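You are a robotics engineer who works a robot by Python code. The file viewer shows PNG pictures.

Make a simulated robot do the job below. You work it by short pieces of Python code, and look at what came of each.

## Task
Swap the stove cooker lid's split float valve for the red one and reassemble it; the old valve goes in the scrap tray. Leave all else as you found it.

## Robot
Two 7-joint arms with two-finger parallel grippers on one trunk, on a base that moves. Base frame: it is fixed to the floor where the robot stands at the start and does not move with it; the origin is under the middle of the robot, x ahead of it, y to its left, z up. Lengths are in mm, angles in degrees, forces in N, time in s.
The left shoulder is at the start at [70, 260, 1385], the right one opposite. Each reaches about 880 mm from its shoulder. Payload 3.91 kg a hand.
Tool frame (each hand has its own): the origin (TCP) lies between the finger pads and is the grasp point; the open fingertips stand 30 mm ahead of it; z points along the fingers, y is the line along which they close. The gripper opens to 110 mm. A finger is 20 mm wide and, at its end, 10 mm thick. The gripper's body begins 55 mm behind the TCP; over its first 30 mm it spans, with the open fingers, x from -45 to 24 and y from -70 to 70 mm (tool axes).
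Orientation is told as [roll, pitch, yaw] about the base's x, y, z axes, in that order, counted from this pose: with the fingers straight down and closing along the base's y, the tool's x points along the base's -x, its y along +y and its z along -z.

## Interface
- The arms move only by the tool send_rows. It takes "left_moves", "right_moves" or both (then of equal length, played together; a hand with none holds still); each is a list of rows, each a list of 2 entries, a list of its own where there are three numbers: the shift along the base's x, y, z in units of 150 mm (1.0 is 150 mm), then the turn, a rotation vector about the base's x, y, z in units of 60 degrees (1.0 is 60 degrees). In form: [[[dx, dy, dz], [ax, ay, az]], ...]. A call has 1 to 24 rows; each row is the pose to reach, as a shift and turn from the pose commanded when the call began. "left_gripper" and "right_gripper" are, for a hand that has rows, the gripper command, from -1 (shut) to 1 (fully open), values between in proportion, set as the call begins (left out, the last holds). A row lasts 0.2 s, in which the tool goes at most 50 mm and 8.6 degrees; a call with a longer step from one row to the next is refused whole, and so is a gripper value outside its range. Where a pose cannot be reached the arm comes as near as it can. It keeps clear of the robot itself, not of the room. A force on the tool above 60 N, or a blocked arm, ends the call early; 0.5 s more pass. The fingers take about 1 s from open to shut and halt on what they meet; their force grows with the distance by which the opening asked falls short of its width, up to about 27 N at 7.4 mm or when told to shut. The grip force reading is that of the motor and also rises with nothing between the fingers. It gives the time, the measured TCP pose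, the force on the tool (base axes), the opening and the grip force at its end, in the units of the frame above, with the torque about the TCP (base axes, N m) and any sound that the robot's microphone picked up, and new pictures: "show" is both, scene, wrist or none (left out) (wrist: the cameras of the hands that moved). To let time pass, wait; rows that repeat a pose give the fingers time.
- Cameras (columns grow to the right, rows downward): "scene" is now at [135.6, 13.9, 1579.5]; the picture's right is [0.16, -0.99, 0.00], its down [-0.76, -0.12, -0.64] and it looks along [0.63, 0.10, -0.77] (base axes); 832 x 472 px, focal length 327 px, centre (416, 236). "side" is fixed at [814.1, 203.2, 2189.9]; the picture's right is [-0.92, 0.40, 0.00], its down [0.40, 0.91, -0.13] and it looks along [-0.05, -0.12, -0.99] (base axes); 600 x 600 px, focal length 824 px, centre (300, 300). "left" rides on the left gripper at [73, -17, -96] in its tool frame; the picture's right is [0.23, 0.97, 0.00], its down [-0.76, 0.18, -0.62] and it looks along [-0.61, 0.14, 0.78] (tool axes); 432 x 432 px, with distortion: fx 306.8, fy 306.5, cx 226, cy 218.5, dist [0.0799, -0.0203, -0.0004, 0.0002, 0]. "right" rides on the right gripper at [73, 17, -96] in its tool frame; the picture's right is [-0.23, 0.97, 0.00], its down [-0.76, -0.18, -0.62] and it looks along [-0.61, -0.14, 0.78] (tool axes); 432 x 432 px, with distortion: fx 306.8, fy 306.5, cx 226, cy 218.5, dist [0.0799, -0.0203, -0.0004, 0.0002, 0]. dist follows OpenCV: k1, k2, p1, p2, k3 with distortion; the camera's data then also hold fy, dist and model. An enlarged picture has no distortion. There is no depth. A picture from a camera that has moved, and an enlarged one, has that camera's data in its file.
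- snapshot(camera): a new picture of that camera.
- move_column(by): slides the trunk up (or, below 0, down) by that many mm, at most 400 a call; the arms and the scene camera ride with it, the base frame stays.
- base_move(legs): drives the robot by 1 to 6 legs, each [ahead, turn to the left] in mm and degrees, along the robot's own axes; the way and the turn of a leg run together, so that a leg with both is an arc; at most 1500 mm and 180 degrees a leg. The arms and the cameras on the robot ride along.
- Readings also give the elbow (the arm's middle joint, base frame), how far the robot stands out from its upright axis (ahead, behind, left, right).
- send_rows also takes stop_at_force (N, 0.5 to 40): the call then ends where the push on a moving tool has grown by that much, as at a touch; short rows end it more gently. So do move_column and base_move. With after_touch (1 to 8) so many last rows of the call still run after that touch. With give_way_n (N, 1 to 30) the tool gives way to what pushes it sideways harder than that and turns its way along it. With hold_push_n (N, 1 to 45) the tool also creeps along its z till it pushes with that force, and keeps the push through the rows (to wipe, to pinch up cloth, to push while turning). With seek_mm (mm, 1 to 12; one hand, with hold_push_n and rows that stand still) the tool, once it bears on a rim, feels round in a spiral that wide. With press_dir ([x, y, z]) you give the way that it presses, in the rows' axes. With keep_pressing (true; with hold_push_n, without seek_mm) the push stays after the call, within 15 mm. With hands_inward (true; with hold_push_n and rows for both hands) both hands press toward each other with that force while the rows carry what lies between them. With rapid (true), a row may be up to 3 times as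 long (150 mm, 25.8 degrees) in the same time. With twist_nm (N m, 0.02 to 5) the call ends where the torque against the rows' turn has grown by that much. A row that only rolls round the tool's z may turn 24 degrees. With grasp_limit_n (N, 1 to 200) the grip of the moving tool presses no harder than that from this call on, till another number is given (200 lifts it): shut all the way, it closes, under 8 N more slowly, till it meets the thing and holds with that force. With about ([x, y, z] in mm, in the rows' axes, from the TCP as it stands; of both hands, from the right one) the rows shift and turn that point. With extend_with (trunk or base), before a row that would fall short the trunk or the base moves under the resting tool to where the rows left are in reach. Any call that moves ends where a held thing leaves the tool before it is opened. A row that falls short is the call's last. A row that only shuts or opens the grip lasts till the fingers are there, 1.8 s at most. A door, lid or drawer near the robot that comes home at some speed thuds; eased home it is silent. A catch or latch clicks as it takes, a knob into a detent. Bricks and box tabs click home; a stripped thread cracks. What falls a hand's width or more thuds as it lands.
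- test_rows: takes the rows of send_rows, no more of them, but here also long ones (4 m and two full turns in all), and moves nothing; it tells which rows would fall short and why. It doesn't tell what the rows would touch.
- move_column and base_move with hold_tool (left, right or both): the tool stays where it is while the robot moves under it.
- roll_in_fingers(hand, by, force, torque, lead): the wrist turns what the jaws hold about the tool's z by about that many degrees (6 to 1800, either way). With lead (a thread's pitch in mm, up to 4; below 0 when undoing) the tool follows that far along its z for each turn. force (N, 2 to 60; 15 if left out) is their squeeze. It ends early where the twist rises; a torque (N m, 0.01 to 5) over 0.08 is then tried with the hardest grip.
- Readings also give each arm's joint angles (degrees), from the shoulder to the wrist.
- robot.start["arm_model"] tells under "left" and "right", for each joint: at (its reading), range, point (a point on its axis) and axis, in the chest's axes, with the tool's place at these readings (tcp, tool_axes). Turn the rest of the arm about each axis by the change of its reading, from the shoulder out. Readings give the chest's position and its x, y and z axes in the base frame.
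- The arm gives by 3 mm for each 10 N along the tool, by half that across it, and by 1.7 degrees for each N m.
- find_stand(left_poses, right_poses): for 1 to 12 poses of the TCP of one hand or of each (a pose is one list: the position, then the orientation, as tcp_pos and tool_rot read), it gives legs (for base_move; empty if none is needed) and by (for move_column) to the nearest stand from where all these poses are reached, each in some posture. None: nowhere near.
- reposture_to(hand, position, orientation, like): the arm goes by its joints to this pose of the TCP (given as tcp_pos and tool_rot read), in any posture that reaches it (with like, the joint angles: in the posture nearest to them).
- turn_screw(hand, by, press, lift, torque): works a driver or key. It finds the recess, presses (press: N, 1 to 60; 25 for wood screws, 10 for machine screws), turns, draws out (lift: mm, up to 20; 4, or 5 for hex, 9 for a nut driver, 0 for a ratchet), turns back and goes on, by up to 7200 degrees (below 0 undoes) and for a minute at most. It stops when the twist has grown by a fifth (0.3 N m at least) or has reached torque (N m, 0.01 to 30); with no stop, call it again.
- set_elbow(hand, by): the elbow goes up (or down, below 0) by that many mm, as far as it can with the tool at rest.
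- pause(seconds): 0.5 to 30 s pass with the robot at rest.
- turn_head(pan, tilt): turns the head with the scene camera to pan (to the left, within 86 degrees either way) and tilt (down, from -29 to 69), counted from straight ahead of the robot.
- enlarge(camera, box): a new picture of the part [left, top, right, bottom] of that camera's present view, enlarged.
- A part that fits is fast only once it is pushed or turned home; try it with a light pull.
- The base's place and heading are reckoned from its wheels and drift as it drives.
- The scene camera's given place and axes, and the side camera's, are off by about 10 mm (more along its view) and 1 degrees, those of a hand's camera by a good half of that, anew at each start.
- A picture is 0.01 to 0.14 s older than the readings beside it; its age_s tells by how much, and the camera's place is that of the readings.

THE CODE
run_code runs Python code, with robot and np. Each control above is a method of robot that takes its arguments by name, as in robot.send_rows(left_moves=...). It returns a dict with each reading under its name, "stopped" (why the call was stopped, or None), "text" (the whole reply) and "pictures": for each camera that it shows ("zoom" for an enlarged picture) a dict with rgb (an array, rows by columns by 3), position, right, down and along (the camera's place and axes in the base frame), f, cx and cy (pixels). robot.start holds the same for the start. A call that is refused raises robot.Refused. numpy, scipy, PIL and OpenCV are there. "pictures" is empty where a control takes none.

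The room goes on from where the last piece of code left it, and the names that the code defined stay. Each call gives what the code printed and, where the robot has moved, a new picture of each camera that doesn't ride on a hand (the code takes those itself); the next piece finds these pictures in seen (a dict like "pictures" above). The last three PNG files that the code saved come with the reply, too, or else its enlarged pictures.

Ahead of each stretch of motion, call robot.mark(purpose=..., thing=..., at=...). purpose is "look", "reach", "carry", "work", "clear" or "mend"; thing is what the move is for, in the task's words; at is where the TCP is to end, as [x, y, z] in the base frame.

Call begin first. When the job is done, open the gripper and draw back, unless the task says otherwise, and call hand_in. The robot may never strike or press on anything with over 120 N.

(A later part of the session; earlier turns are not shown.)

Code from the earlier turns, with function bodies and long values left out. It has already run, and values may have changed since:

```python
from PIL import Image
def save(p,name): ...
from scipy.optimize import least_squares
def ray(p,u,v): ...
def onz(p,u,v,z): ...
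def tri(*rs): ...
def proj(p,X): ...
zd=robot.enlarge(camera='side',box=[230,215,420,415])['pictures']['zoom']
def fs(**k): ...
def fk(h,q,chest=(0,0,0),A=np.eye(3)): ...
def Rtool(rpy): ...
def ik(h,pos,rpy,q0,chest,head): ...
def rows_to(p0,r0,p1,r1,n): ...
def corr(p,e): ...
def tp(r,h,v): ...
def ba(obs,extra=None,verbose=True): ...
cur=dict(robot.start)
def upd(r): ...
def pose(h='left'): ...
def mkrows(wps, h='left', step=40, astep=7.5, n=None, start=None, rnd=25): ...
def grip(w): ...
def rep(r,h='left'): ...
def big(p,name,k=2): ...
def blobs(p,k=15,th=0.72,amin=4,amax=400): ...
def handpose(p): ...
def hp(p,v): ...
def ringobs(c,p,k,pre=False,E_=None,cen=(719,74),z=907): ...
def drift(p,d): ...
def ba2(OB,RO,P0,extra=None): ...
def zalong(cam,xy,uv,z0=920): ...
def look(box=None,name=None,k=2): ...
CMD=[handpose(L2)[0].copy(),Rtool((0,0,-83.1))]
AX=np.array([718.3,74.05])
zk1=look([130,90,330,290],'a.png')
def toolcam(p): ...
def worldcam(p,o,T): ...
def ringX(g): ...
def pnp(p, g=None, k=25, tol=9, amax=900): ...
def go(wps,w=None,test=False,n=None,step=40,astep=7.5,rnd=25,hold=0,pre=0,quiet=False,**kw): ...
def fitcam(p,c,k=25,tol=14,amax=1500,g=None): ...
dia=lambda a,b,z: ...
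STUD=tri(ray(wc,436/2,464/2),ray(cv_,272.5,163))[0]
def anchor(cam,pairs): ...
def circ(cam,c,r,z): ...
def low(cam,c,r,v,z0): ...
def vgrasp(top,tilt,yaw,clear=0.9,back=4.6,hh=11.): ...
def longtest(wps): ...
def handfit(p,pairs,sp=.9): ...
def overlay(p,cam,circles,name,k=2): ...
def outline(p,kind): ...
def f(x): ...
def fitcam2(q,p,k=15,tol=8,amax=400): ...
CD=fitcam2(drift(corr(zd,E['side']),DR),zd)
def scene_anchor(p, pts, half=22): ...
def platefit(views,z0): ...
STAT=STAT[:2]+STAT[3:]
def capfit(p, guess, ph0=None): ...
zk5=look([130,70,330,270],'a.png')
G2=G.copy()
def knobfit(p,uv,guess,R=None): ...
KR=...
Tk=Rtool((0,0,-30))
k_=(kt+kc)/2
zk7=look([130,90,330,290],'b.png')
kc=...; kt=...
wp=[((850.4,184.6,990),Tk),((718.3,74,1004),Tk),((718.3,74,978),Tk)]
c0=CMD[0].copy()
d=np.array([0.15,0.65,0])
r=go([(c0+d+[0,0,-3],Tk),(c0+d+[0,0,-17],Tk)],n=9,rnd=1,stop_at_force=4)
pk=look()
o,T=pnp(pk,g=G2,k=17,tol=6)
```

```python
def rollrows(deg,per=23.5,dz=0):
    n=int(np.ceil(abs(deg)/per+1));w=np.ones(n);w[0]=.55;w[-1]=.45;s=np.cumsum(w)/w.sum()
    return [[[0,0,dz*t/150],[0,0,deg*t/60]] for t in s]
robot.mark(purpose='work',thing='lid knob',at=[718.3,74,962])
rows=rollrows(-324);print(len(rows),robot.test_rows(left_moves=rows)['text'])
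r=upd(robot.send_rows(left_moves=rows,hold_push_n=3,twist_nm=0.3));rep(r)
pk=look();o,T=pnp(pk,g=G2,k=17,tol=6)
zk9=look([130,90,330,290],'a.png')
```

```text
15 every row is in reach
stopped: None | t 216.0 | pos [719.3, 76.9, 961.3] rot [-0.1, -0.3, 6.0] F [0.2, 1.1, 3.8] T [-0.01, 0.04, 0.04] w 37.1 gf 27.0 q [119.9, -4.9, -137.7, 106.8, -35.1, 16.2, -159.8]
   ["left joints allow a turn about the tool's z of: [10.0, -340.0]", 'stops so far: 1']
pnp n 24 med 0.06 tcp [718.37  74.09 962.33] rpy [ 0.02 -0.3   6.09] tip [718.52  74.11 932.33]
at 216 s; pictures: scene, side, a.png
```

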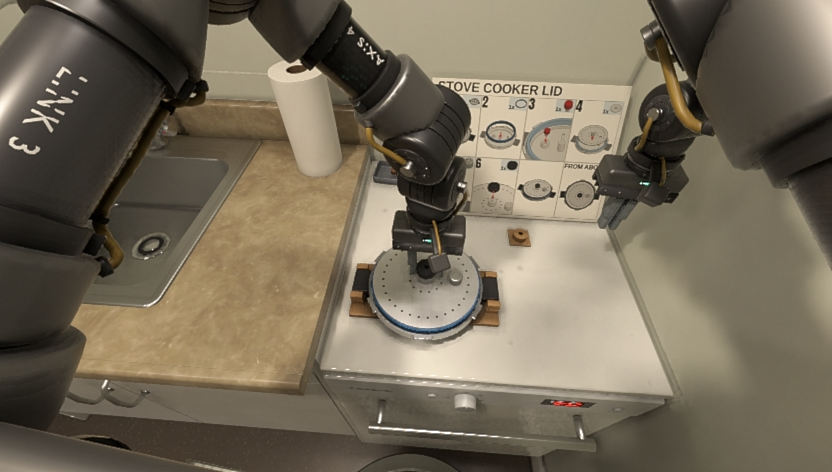

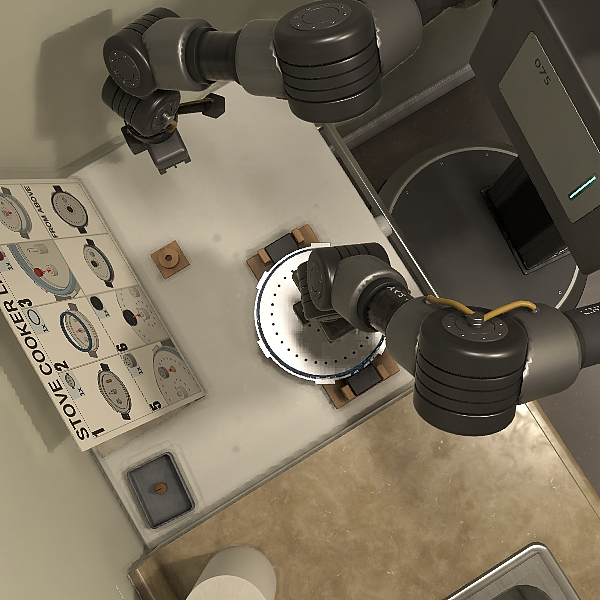

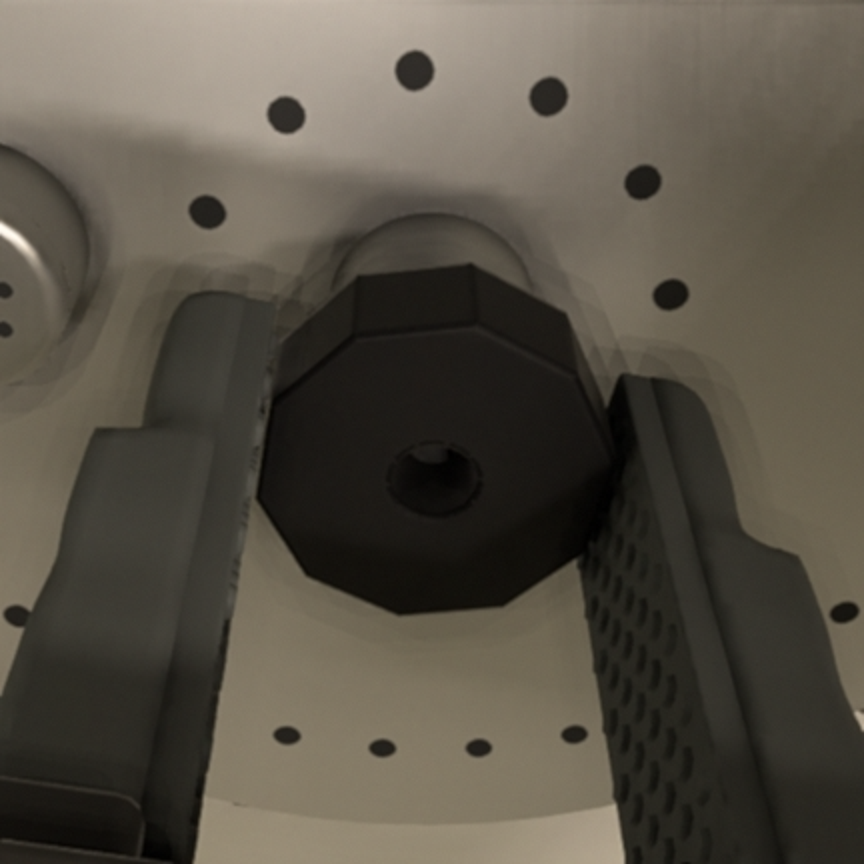

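```python
Z=[[0,0,0],[0,0,0]]
def regrip(deg=288,dz=0):
    r=upd(robot.send_rows(left_moves=[Z,Z]+rollrows(deg,dz=dz),left_gripper=grip(50)));rep(r)
    o,T=pnp(look(),g=G2,k=17,tol=6);off=o[:2]+T[:2,2]*22-AX;print('off',off)
    if r['stopped'] is not None or np.linalg.norm(off)>2.0:return False
    sh=-off*(np.linalg.norm(off)>.7)
    r=upd(robot.send_rows(left_moves=[[[sh[0]/150,sh[1]/150,0],[0,0,0]]]*(3 if sh.any() else 1),left_gripper=-1));rep(r);return True
for i in range(2):
    if not regrip():break
    r=upd(robot.send_rows(left_moves=rollrows(-288),hold_push_n=2,twist_nm=0.25));rep(r)
    o,T=pnp(look(),g=G2,k=17,tol=6)
    if r['stopped'] is not None:break
zk9=look([130,90,330,290],'a.png')
```

```text
stopped: None | t 220.4 | pos [719.1, 74.1, 960.7] rot [-0.2, 0.1, -65.7] F [0.6, 0.0, 0.6] T [0.01, -0.03, -0.03] w 49.9 gf 0.0 q [102.1, 6.3, -108.4, 103.1, -70.6, 8.1, 118.0]
   ["left joints allow a turn about the tool's z of: [300.0, -50.0]", 'stops so far: 1']
pnp n 29 med 0.06 tcp [719.27  74.16 961.57] rpy [ -0.17  -0.04 -65.75] tip [719.19  74.1  931.57]
off [0.91 0.07]
stopped: None | t 221.5 | pos [719.6, 75.5, 960.2] rot [-0.2, 0.1, -65.7] F [2.1, 0.5, 1.2] T [0.0, -0.01, -0.03] w 37.0 gf 26.6 q [102.0, 6.3, -108.3, 103.4, -70.7, 7.9, 118.3]
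   ["left joints allow a turn about the tool's z of: [300.0, -50.0]", 'stops so far: 1']
stopped: None | t 225.0 | pos [719.9, 75.9, 960.3] rot [-0.1, -0.1, 6.2] F [1.4, 2.1, 1.4] T [0.04, -0.02, -0.02] w 37.0 gf 26.9 q [116.7, -1.7, -131.9, 106.3, -42.7, 15.0, -162.0]
   ["left joints allow a turn about the tool's z of: [10.0, -340.0]", 'stops so far: 1']
pnp n 21 med 0.05 tcp [718.52  74.13 960.51] rpy [-0.09 -0.05  6.22] tip [718.55  74.09 930.51]
stopped: None | t 228.9 | pos [717.8, 74.5, 958.3] rot [0.0, -0.1, -65.5] F [-0.2, 0.0, -0.8] T [0.04, 0.01, 0.01] w 50.1 gf 0.0 q [101.6, 6.2, -108.8, 103.4, -70.2, 7.2, 118.6]
   ["left joints allow a turn about the tool's z of: [300.0, -50.0]", 'stops so far: 1']
pnp n 29 med 0.06 tcp [718.37  73.92 959.48] rpy [  0.03  -0.17 -65.5 ] tip [718.42  73.84 929.48]
off [ 0.1  -0.19]
stopped: None | t 230.0 | pos [717.9, 74.4, 958.6] rot [0.1, -0.2, -65.6] F [2.1, 0.6, 0.8] T [-0.01, -0.04, -0.03] w 36.8 gf 27.0 q [101.6, 6.2, -108.8, 103.4, -70.2, 7.2, 118.5]
   ["left joints allow a turn about the tool's z of: [300.0, -50.0]", 'stops so far: 1']
stopped: None | t 233.4 | pos [719.4, 76.5, 958.5] rot [-0.1, -0.2, 6.0] F [3.9, 3.1, 4.6] T [0.03, 0.04, 0.02] w 36.8 gf 27.2 q [116.6, -2.3, -132.8, 106.3, -41.8, 14.5, -161.8]
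   ["left joints allow a turn about the tool's z of: [10.0, -340.0]", 'stops so far: 1']
pnp n 29 med 0.05 tcp [718.59  74.12 958.8 ] rpy [-0.01 -0.26  6.11] tip [718.73  74.12 928.81]
at 233 s; pictures: scene, side, a.png
```

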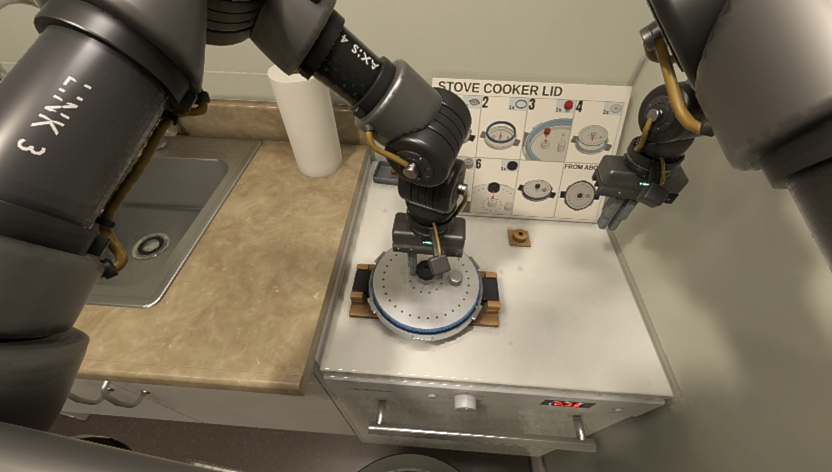

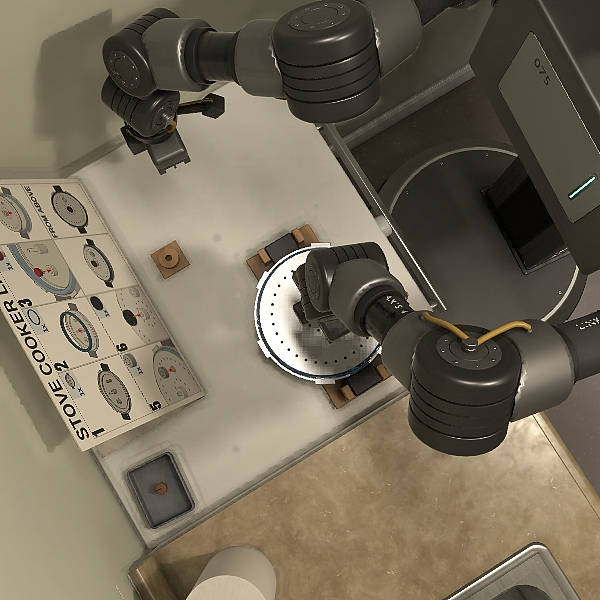

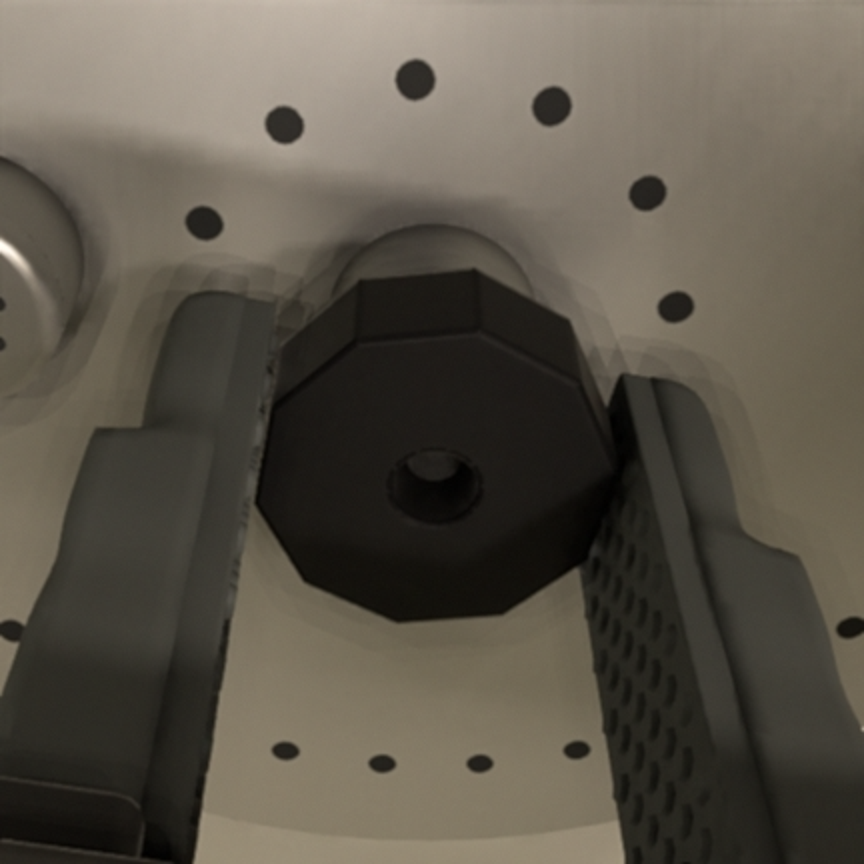

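```python
kt,kc=knobfit(zk9,[(356,342),(478,330),(579,380),(616,474),(586,560),(502,614),(399,622),(304,581),(256,500),(272,410)],16,KR);print('knob top above plate',(o+T@kt)[2]-G2[2],'at start',941.8-908.3)
robot.mark(purpose='work',thing='lid knob',at=[718.3,74,958])
if regrip(dz=1.5):
    r=upd(robot.send_rows(left_moves=rollrows(-288,per=14),hold_push_n=2,twist_nm=0.3));rep(r)
    o,T=pnp(look(),g=G2,k=17,tol=6)
zk9=look([130,90,330,290],'a.png')
```

```text
knob in tool [-0.23 -0.04 16.22] ph -0.4480759827509502 rms 0.6 at given z [-0.08 -0.07 16.  ]
knob top above plate 34.67038460131255 at start 33.5
stopped: None | t 238.2 | pos [718.3, 73.5, 959.9] rot [-0.3, -0.1, -65.7] F [1.0, 0.7, 0.5] T [0.0, -0.02, -0.01] w 49.8 gf 0.1 q [101.8, 6.2, -108.9, 103.3, -70.1, 7.6, 118.3]
   ["left joints allow a turn about the tool's z of: [300.0, -50.0]", 'stops so far: 1']
pnp n 29 med 0.07 tcp [718.38  73.99 959.41] rpy [ -0.14  -0.13 -65.69] tip [718.34  73.9  929.41]
off [ 0.05 -0.13]
stopped: None | t 239.0 | pos [718.6, 73.5, 959.8] rot [-0.2, 0.0, -65.6] F [-0.9, 0.2, 1.1] T [-0.02, -0.04, -0.03] w 36.9 gf 27.2 q [101.7, 6.2, -108.9, 103.1, -70.1, 7.7, 118.2]
   ["left joints allow a turn about the tool's z of: [300.0, -50.0]", 'stops so far: 1']
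stopped: None | t 243.9 | pos [718.8, 75.5, 958.1] rot [-0.2, 0.0, 6.0] F [1.2, 2.7, 4.4] T [0.01, 0.05, 0.03] w 36.9 gf 26.5 q [116.7, -2.1, -132.9, 106.3, -41.5, 14.6, -161.8]
   ["left joints allow a turn about the tool's z of: [10.0, -340.0]", 'stops so far: 1']
pnp n 29 med 0.05 tcp [718.48  74.22 958.15] rpy [-0.26 -0.15  6.25] tip [718.57  74.09 928.15]
at 244 s; pictures: scene, side, a.png
```

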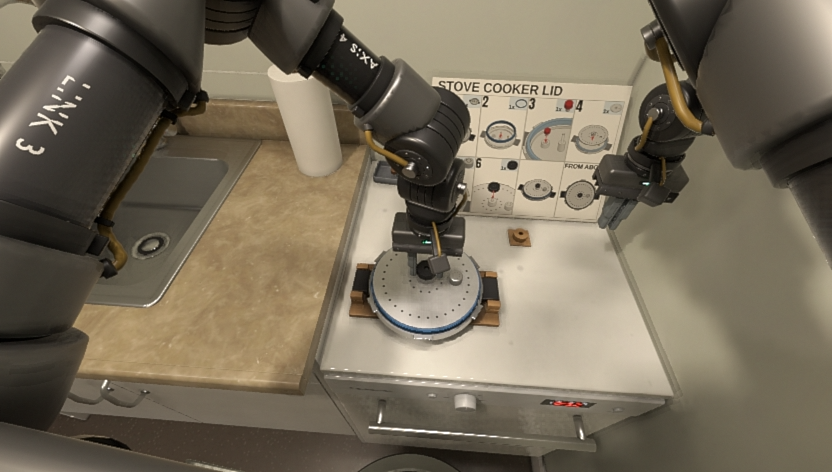

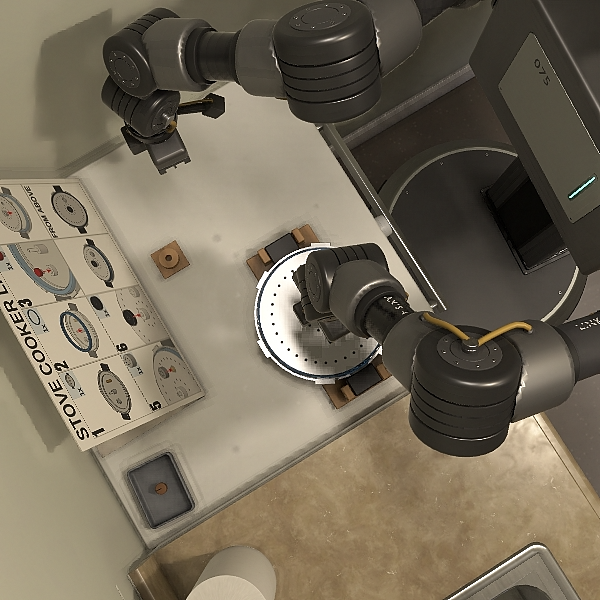

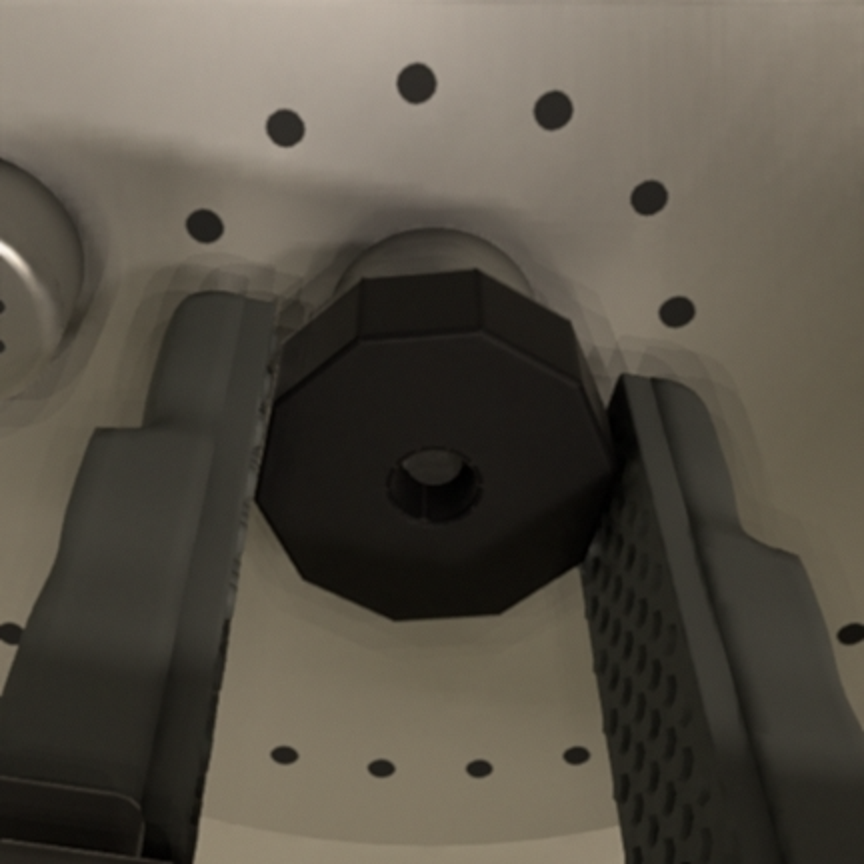

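```python
robot.mark(purpose='work',thing='lid knob',at=[718.3,74,958])
r=upd(robot.roll_in_fingers(hand='left',by=400,force=20,torque=0.4,lead=1.25));rep(r)
o,T=pnp(look(),g=G2,k=17,tol=6)
zk10=look([130,90,330,290],'a.png')
zq=robot.enlarge(camera='scene',box=[345,220,515,350])['pictures']['zoom'];save(zq,'b.png')
```

```text
stopped: the twist at the wrist rose to the torque asked for | t 285.4 | pos [718.3, 75.7, 955.7] rot [0.3, 0.3, 158.7] F [0.1, 0.8, -0.2] T [0.04, -0.02, 0.03] w 56.4 gf 0.0 q [97.5, 7.4, -103.0, 102.5, -76.4, 4.5, -18.8]
   ['stops so far: 1', 'fingers rolled: 315.0', 'strokes: 5', 'stopped: the twist at the wrist rose to the torque asked for']
pnp n 30 med 0.06 tcp [719.94  73.56 956.72] rpy [  0.36   0.21 158.73] tip [719.97  73.34 926.72]
at 285 s; pictures: scene, side, a.png, b.png
```

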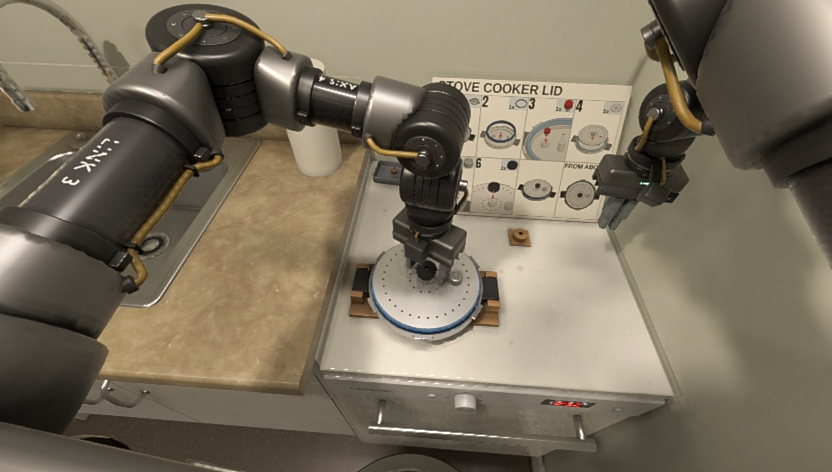

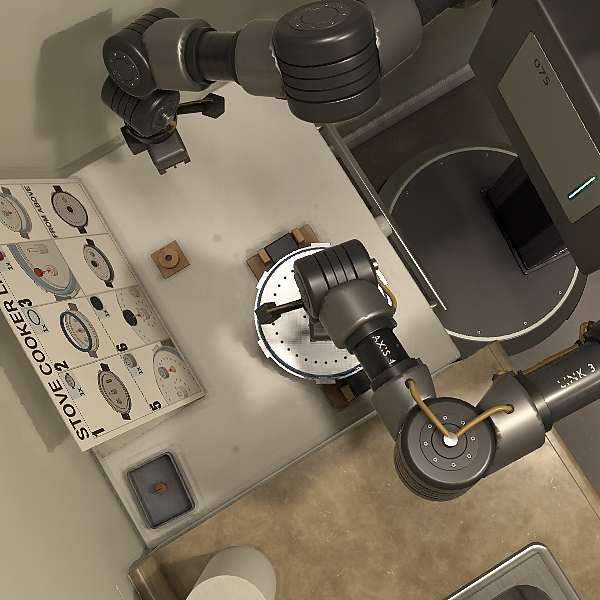

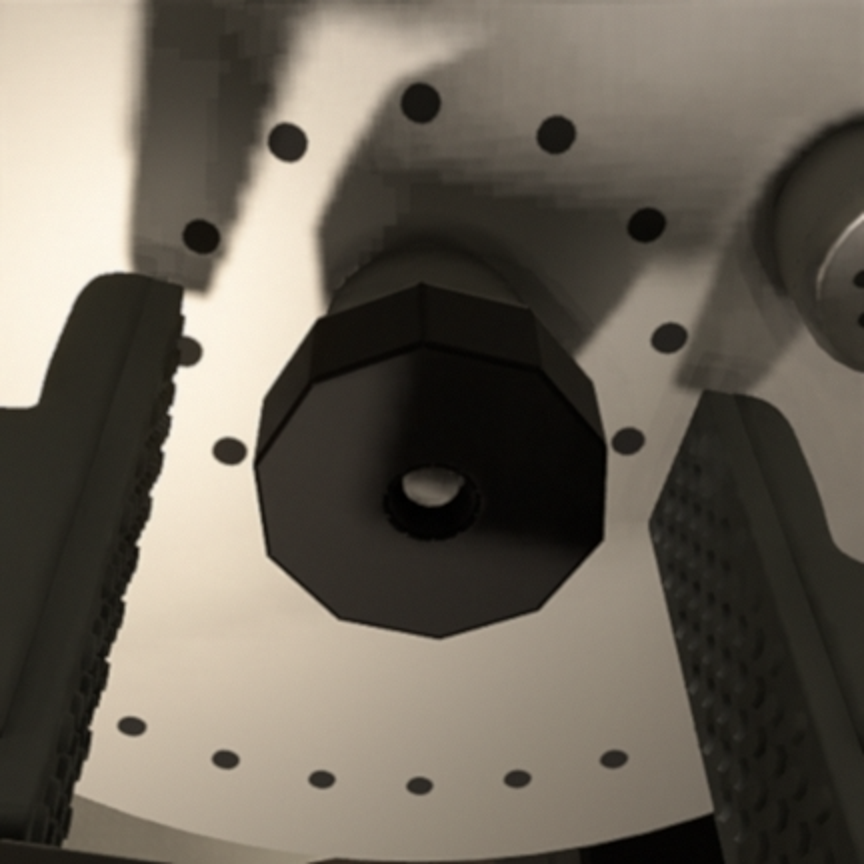

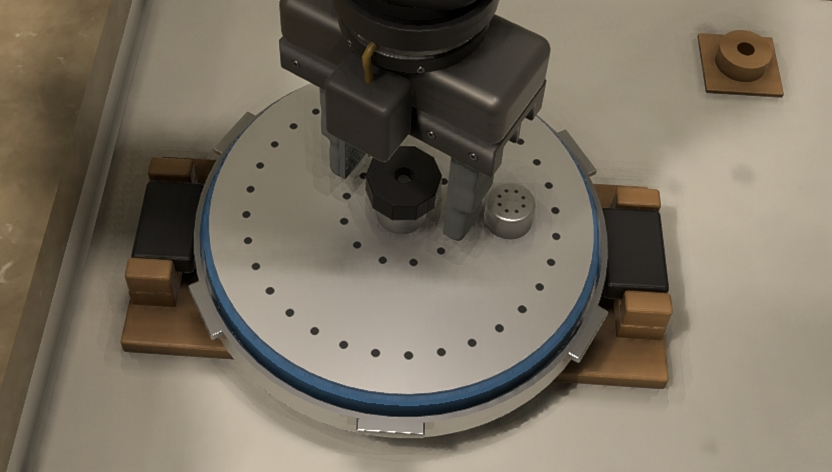

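```python
kt,kc=knobfit(zk10,[(422,344),(539,368),(606,447),(604,540),(539,610),(440,639),(339,620),(267,555),(255,466),(312,383)],15.3,KR);print('knob top above plate',(o+T@kt)[2]-G2[2],'at start 33.5')
CMD[0],CMD[1]=pose()
wp=[(CMD[0]+[0,0,70],CMD[1]),((680,300,1110),CMD[1])]
go(wp,test=True)
robot.mark(purpose='clear',thing='stove cooker lid',at=[680,300,1110])
r=go(wp,w=80,rnd=30)
zq=robot.enlarge(camera='scene',box=[345,220,515,350])['pictures']['zoom'];save(zq,'a.png')
zqd=robot.enlarge(camera='side',box=[230,215,420,415])['pictures']['zoom']
x=platefit([(CD,zqd),(scene_anchor(zq,STAT),zq)],908.3)
Image.fromarray(np.hstack([zd['rgb'],zqd['rgb']])).save('b.png')
zt=robot.enlarge(camera='side',box=[100,425,220,545])['pictures']['zoom'];zb2=robot.enlarge(camera='side',box=[120,210,220,310])['pictures']['zoom']
Image.fromarray(np.hstack([zt['rgb'],zb2['rgb']])).save('c.png')
```

```text
knob in tool [-1.73  0.04 15.46] ph -15.96000237426679 rms 0.45 at given z [-1.62  0.01 15.3 ]
knob top above plate 33.3423563517523 at start 33.5
9 every row is in reach
stopped: None | t 287.7 | pos [681.8, 299.4, 1109.9] rot [0.3, 0.4, 158.7] F [0.9, 0.3, 0.0] T [0.01, 0.01, 0.01] w 80.6 gf 0.1 q [131.7, 39.0, -120.2, 123.7, -70.3, 24.9, -33.1]
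   ["left joints allow a turn about the tool's z of: [140.0, -200.0]", 'stops so far: 1']
anchor [-0.1   0.18 -0.09 -0.01  0.02  0.08] [ 0.37 -0.35  0.56  0.7   0.21 -0.09 -0.54 -0.97 -0.59  0.77]
plate [718.38  74.   908.23   0.11   0.06  -0.4 ] [np.int64(44), np.int64(42)] 0.12181338158620747
at 288 s; pictures: scene, side, a.png, b.png, c.png
```

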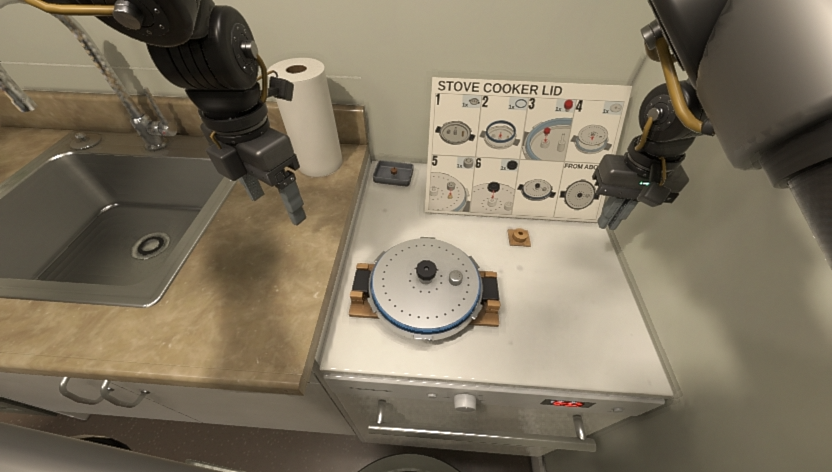

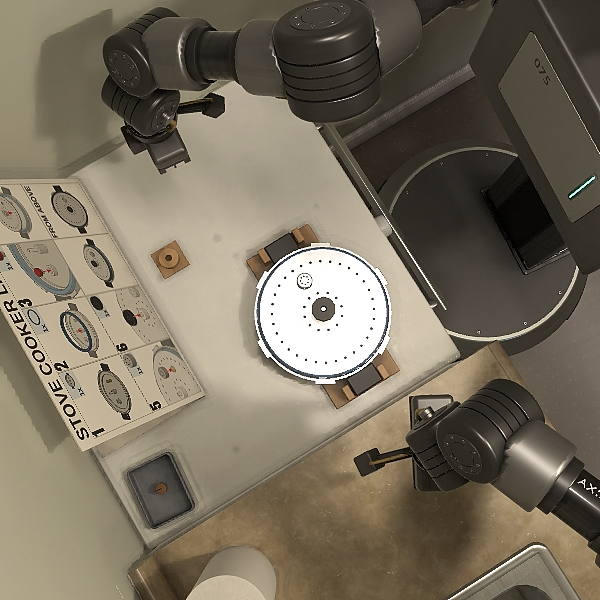

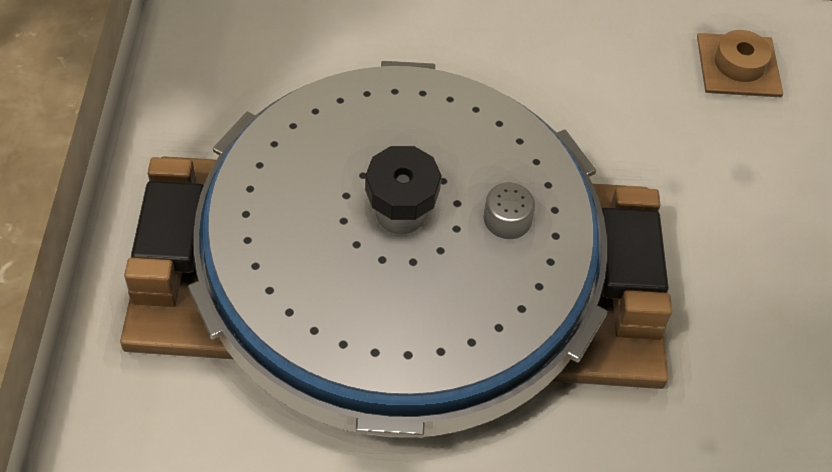

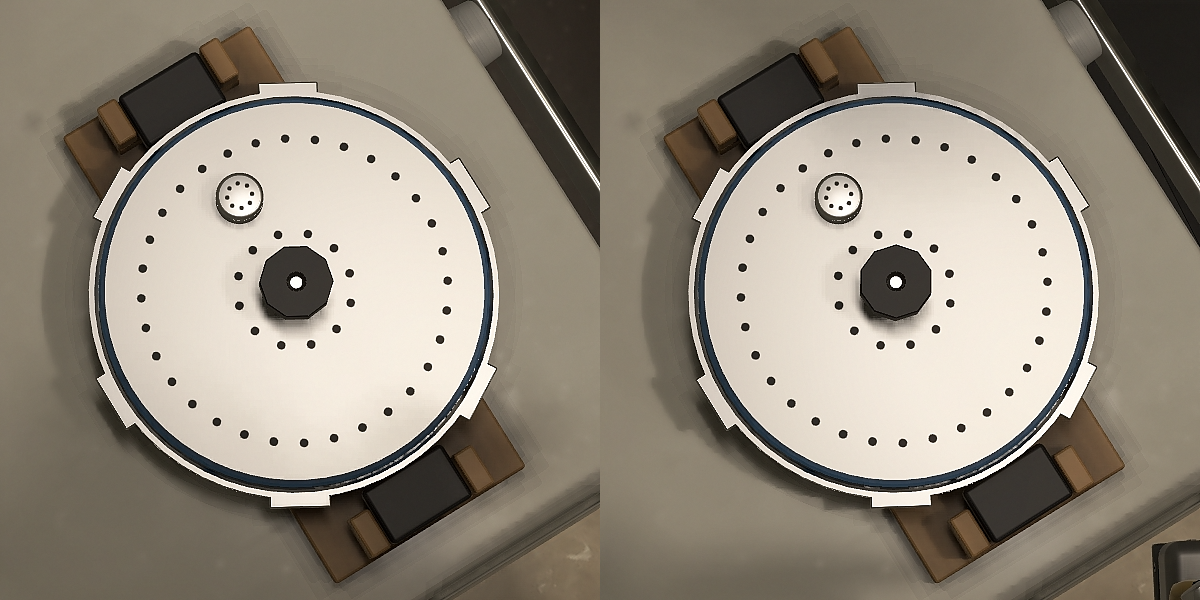

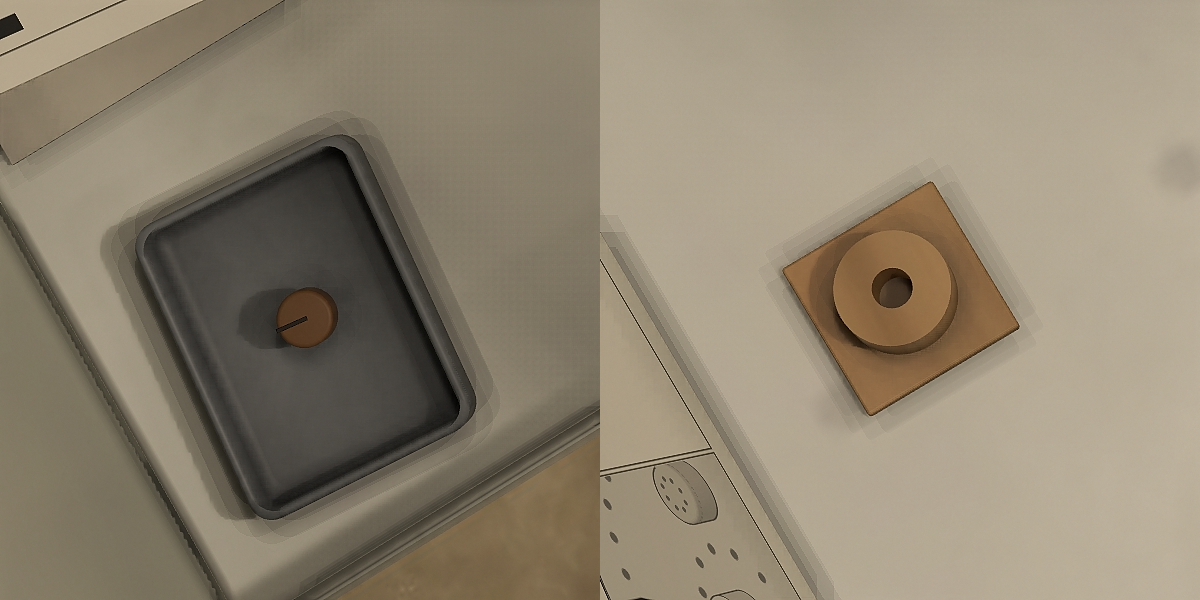

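```python
robot.mark(purpose='clear',thing='right gripper',at=list(cur['right_tcp_pos']))
r=upd(robot.send_rows(right_moves=[Z],right_gripper=0.4));rep(r,'right')
```

```text
stopped: None | t 288.7 | pos [840.2, -226.2, 1027.8] rot [-0.1, -0.1, 2.5] F [0.5, 0.0, -0.2] T [0.0, 0.0, -0.04] w 76.7 gf 0.1 q [120.2, -23.0, 136.4, 92.1, 55.5, 26.5, -155.8]
   ["right joints allow a turn about the tool's z of: [330.0, 0.0]", 'stops so far: 1']
at 289 s; pictures: scene, side
```

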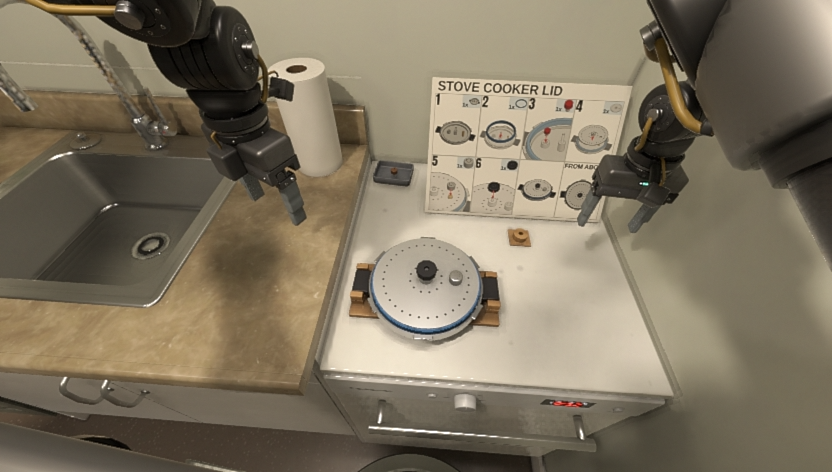

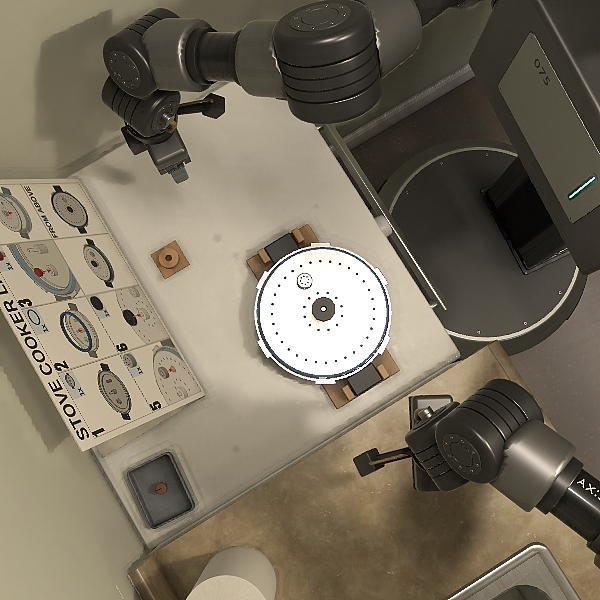

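Request:
hand_in()

```text
Handed in.
```

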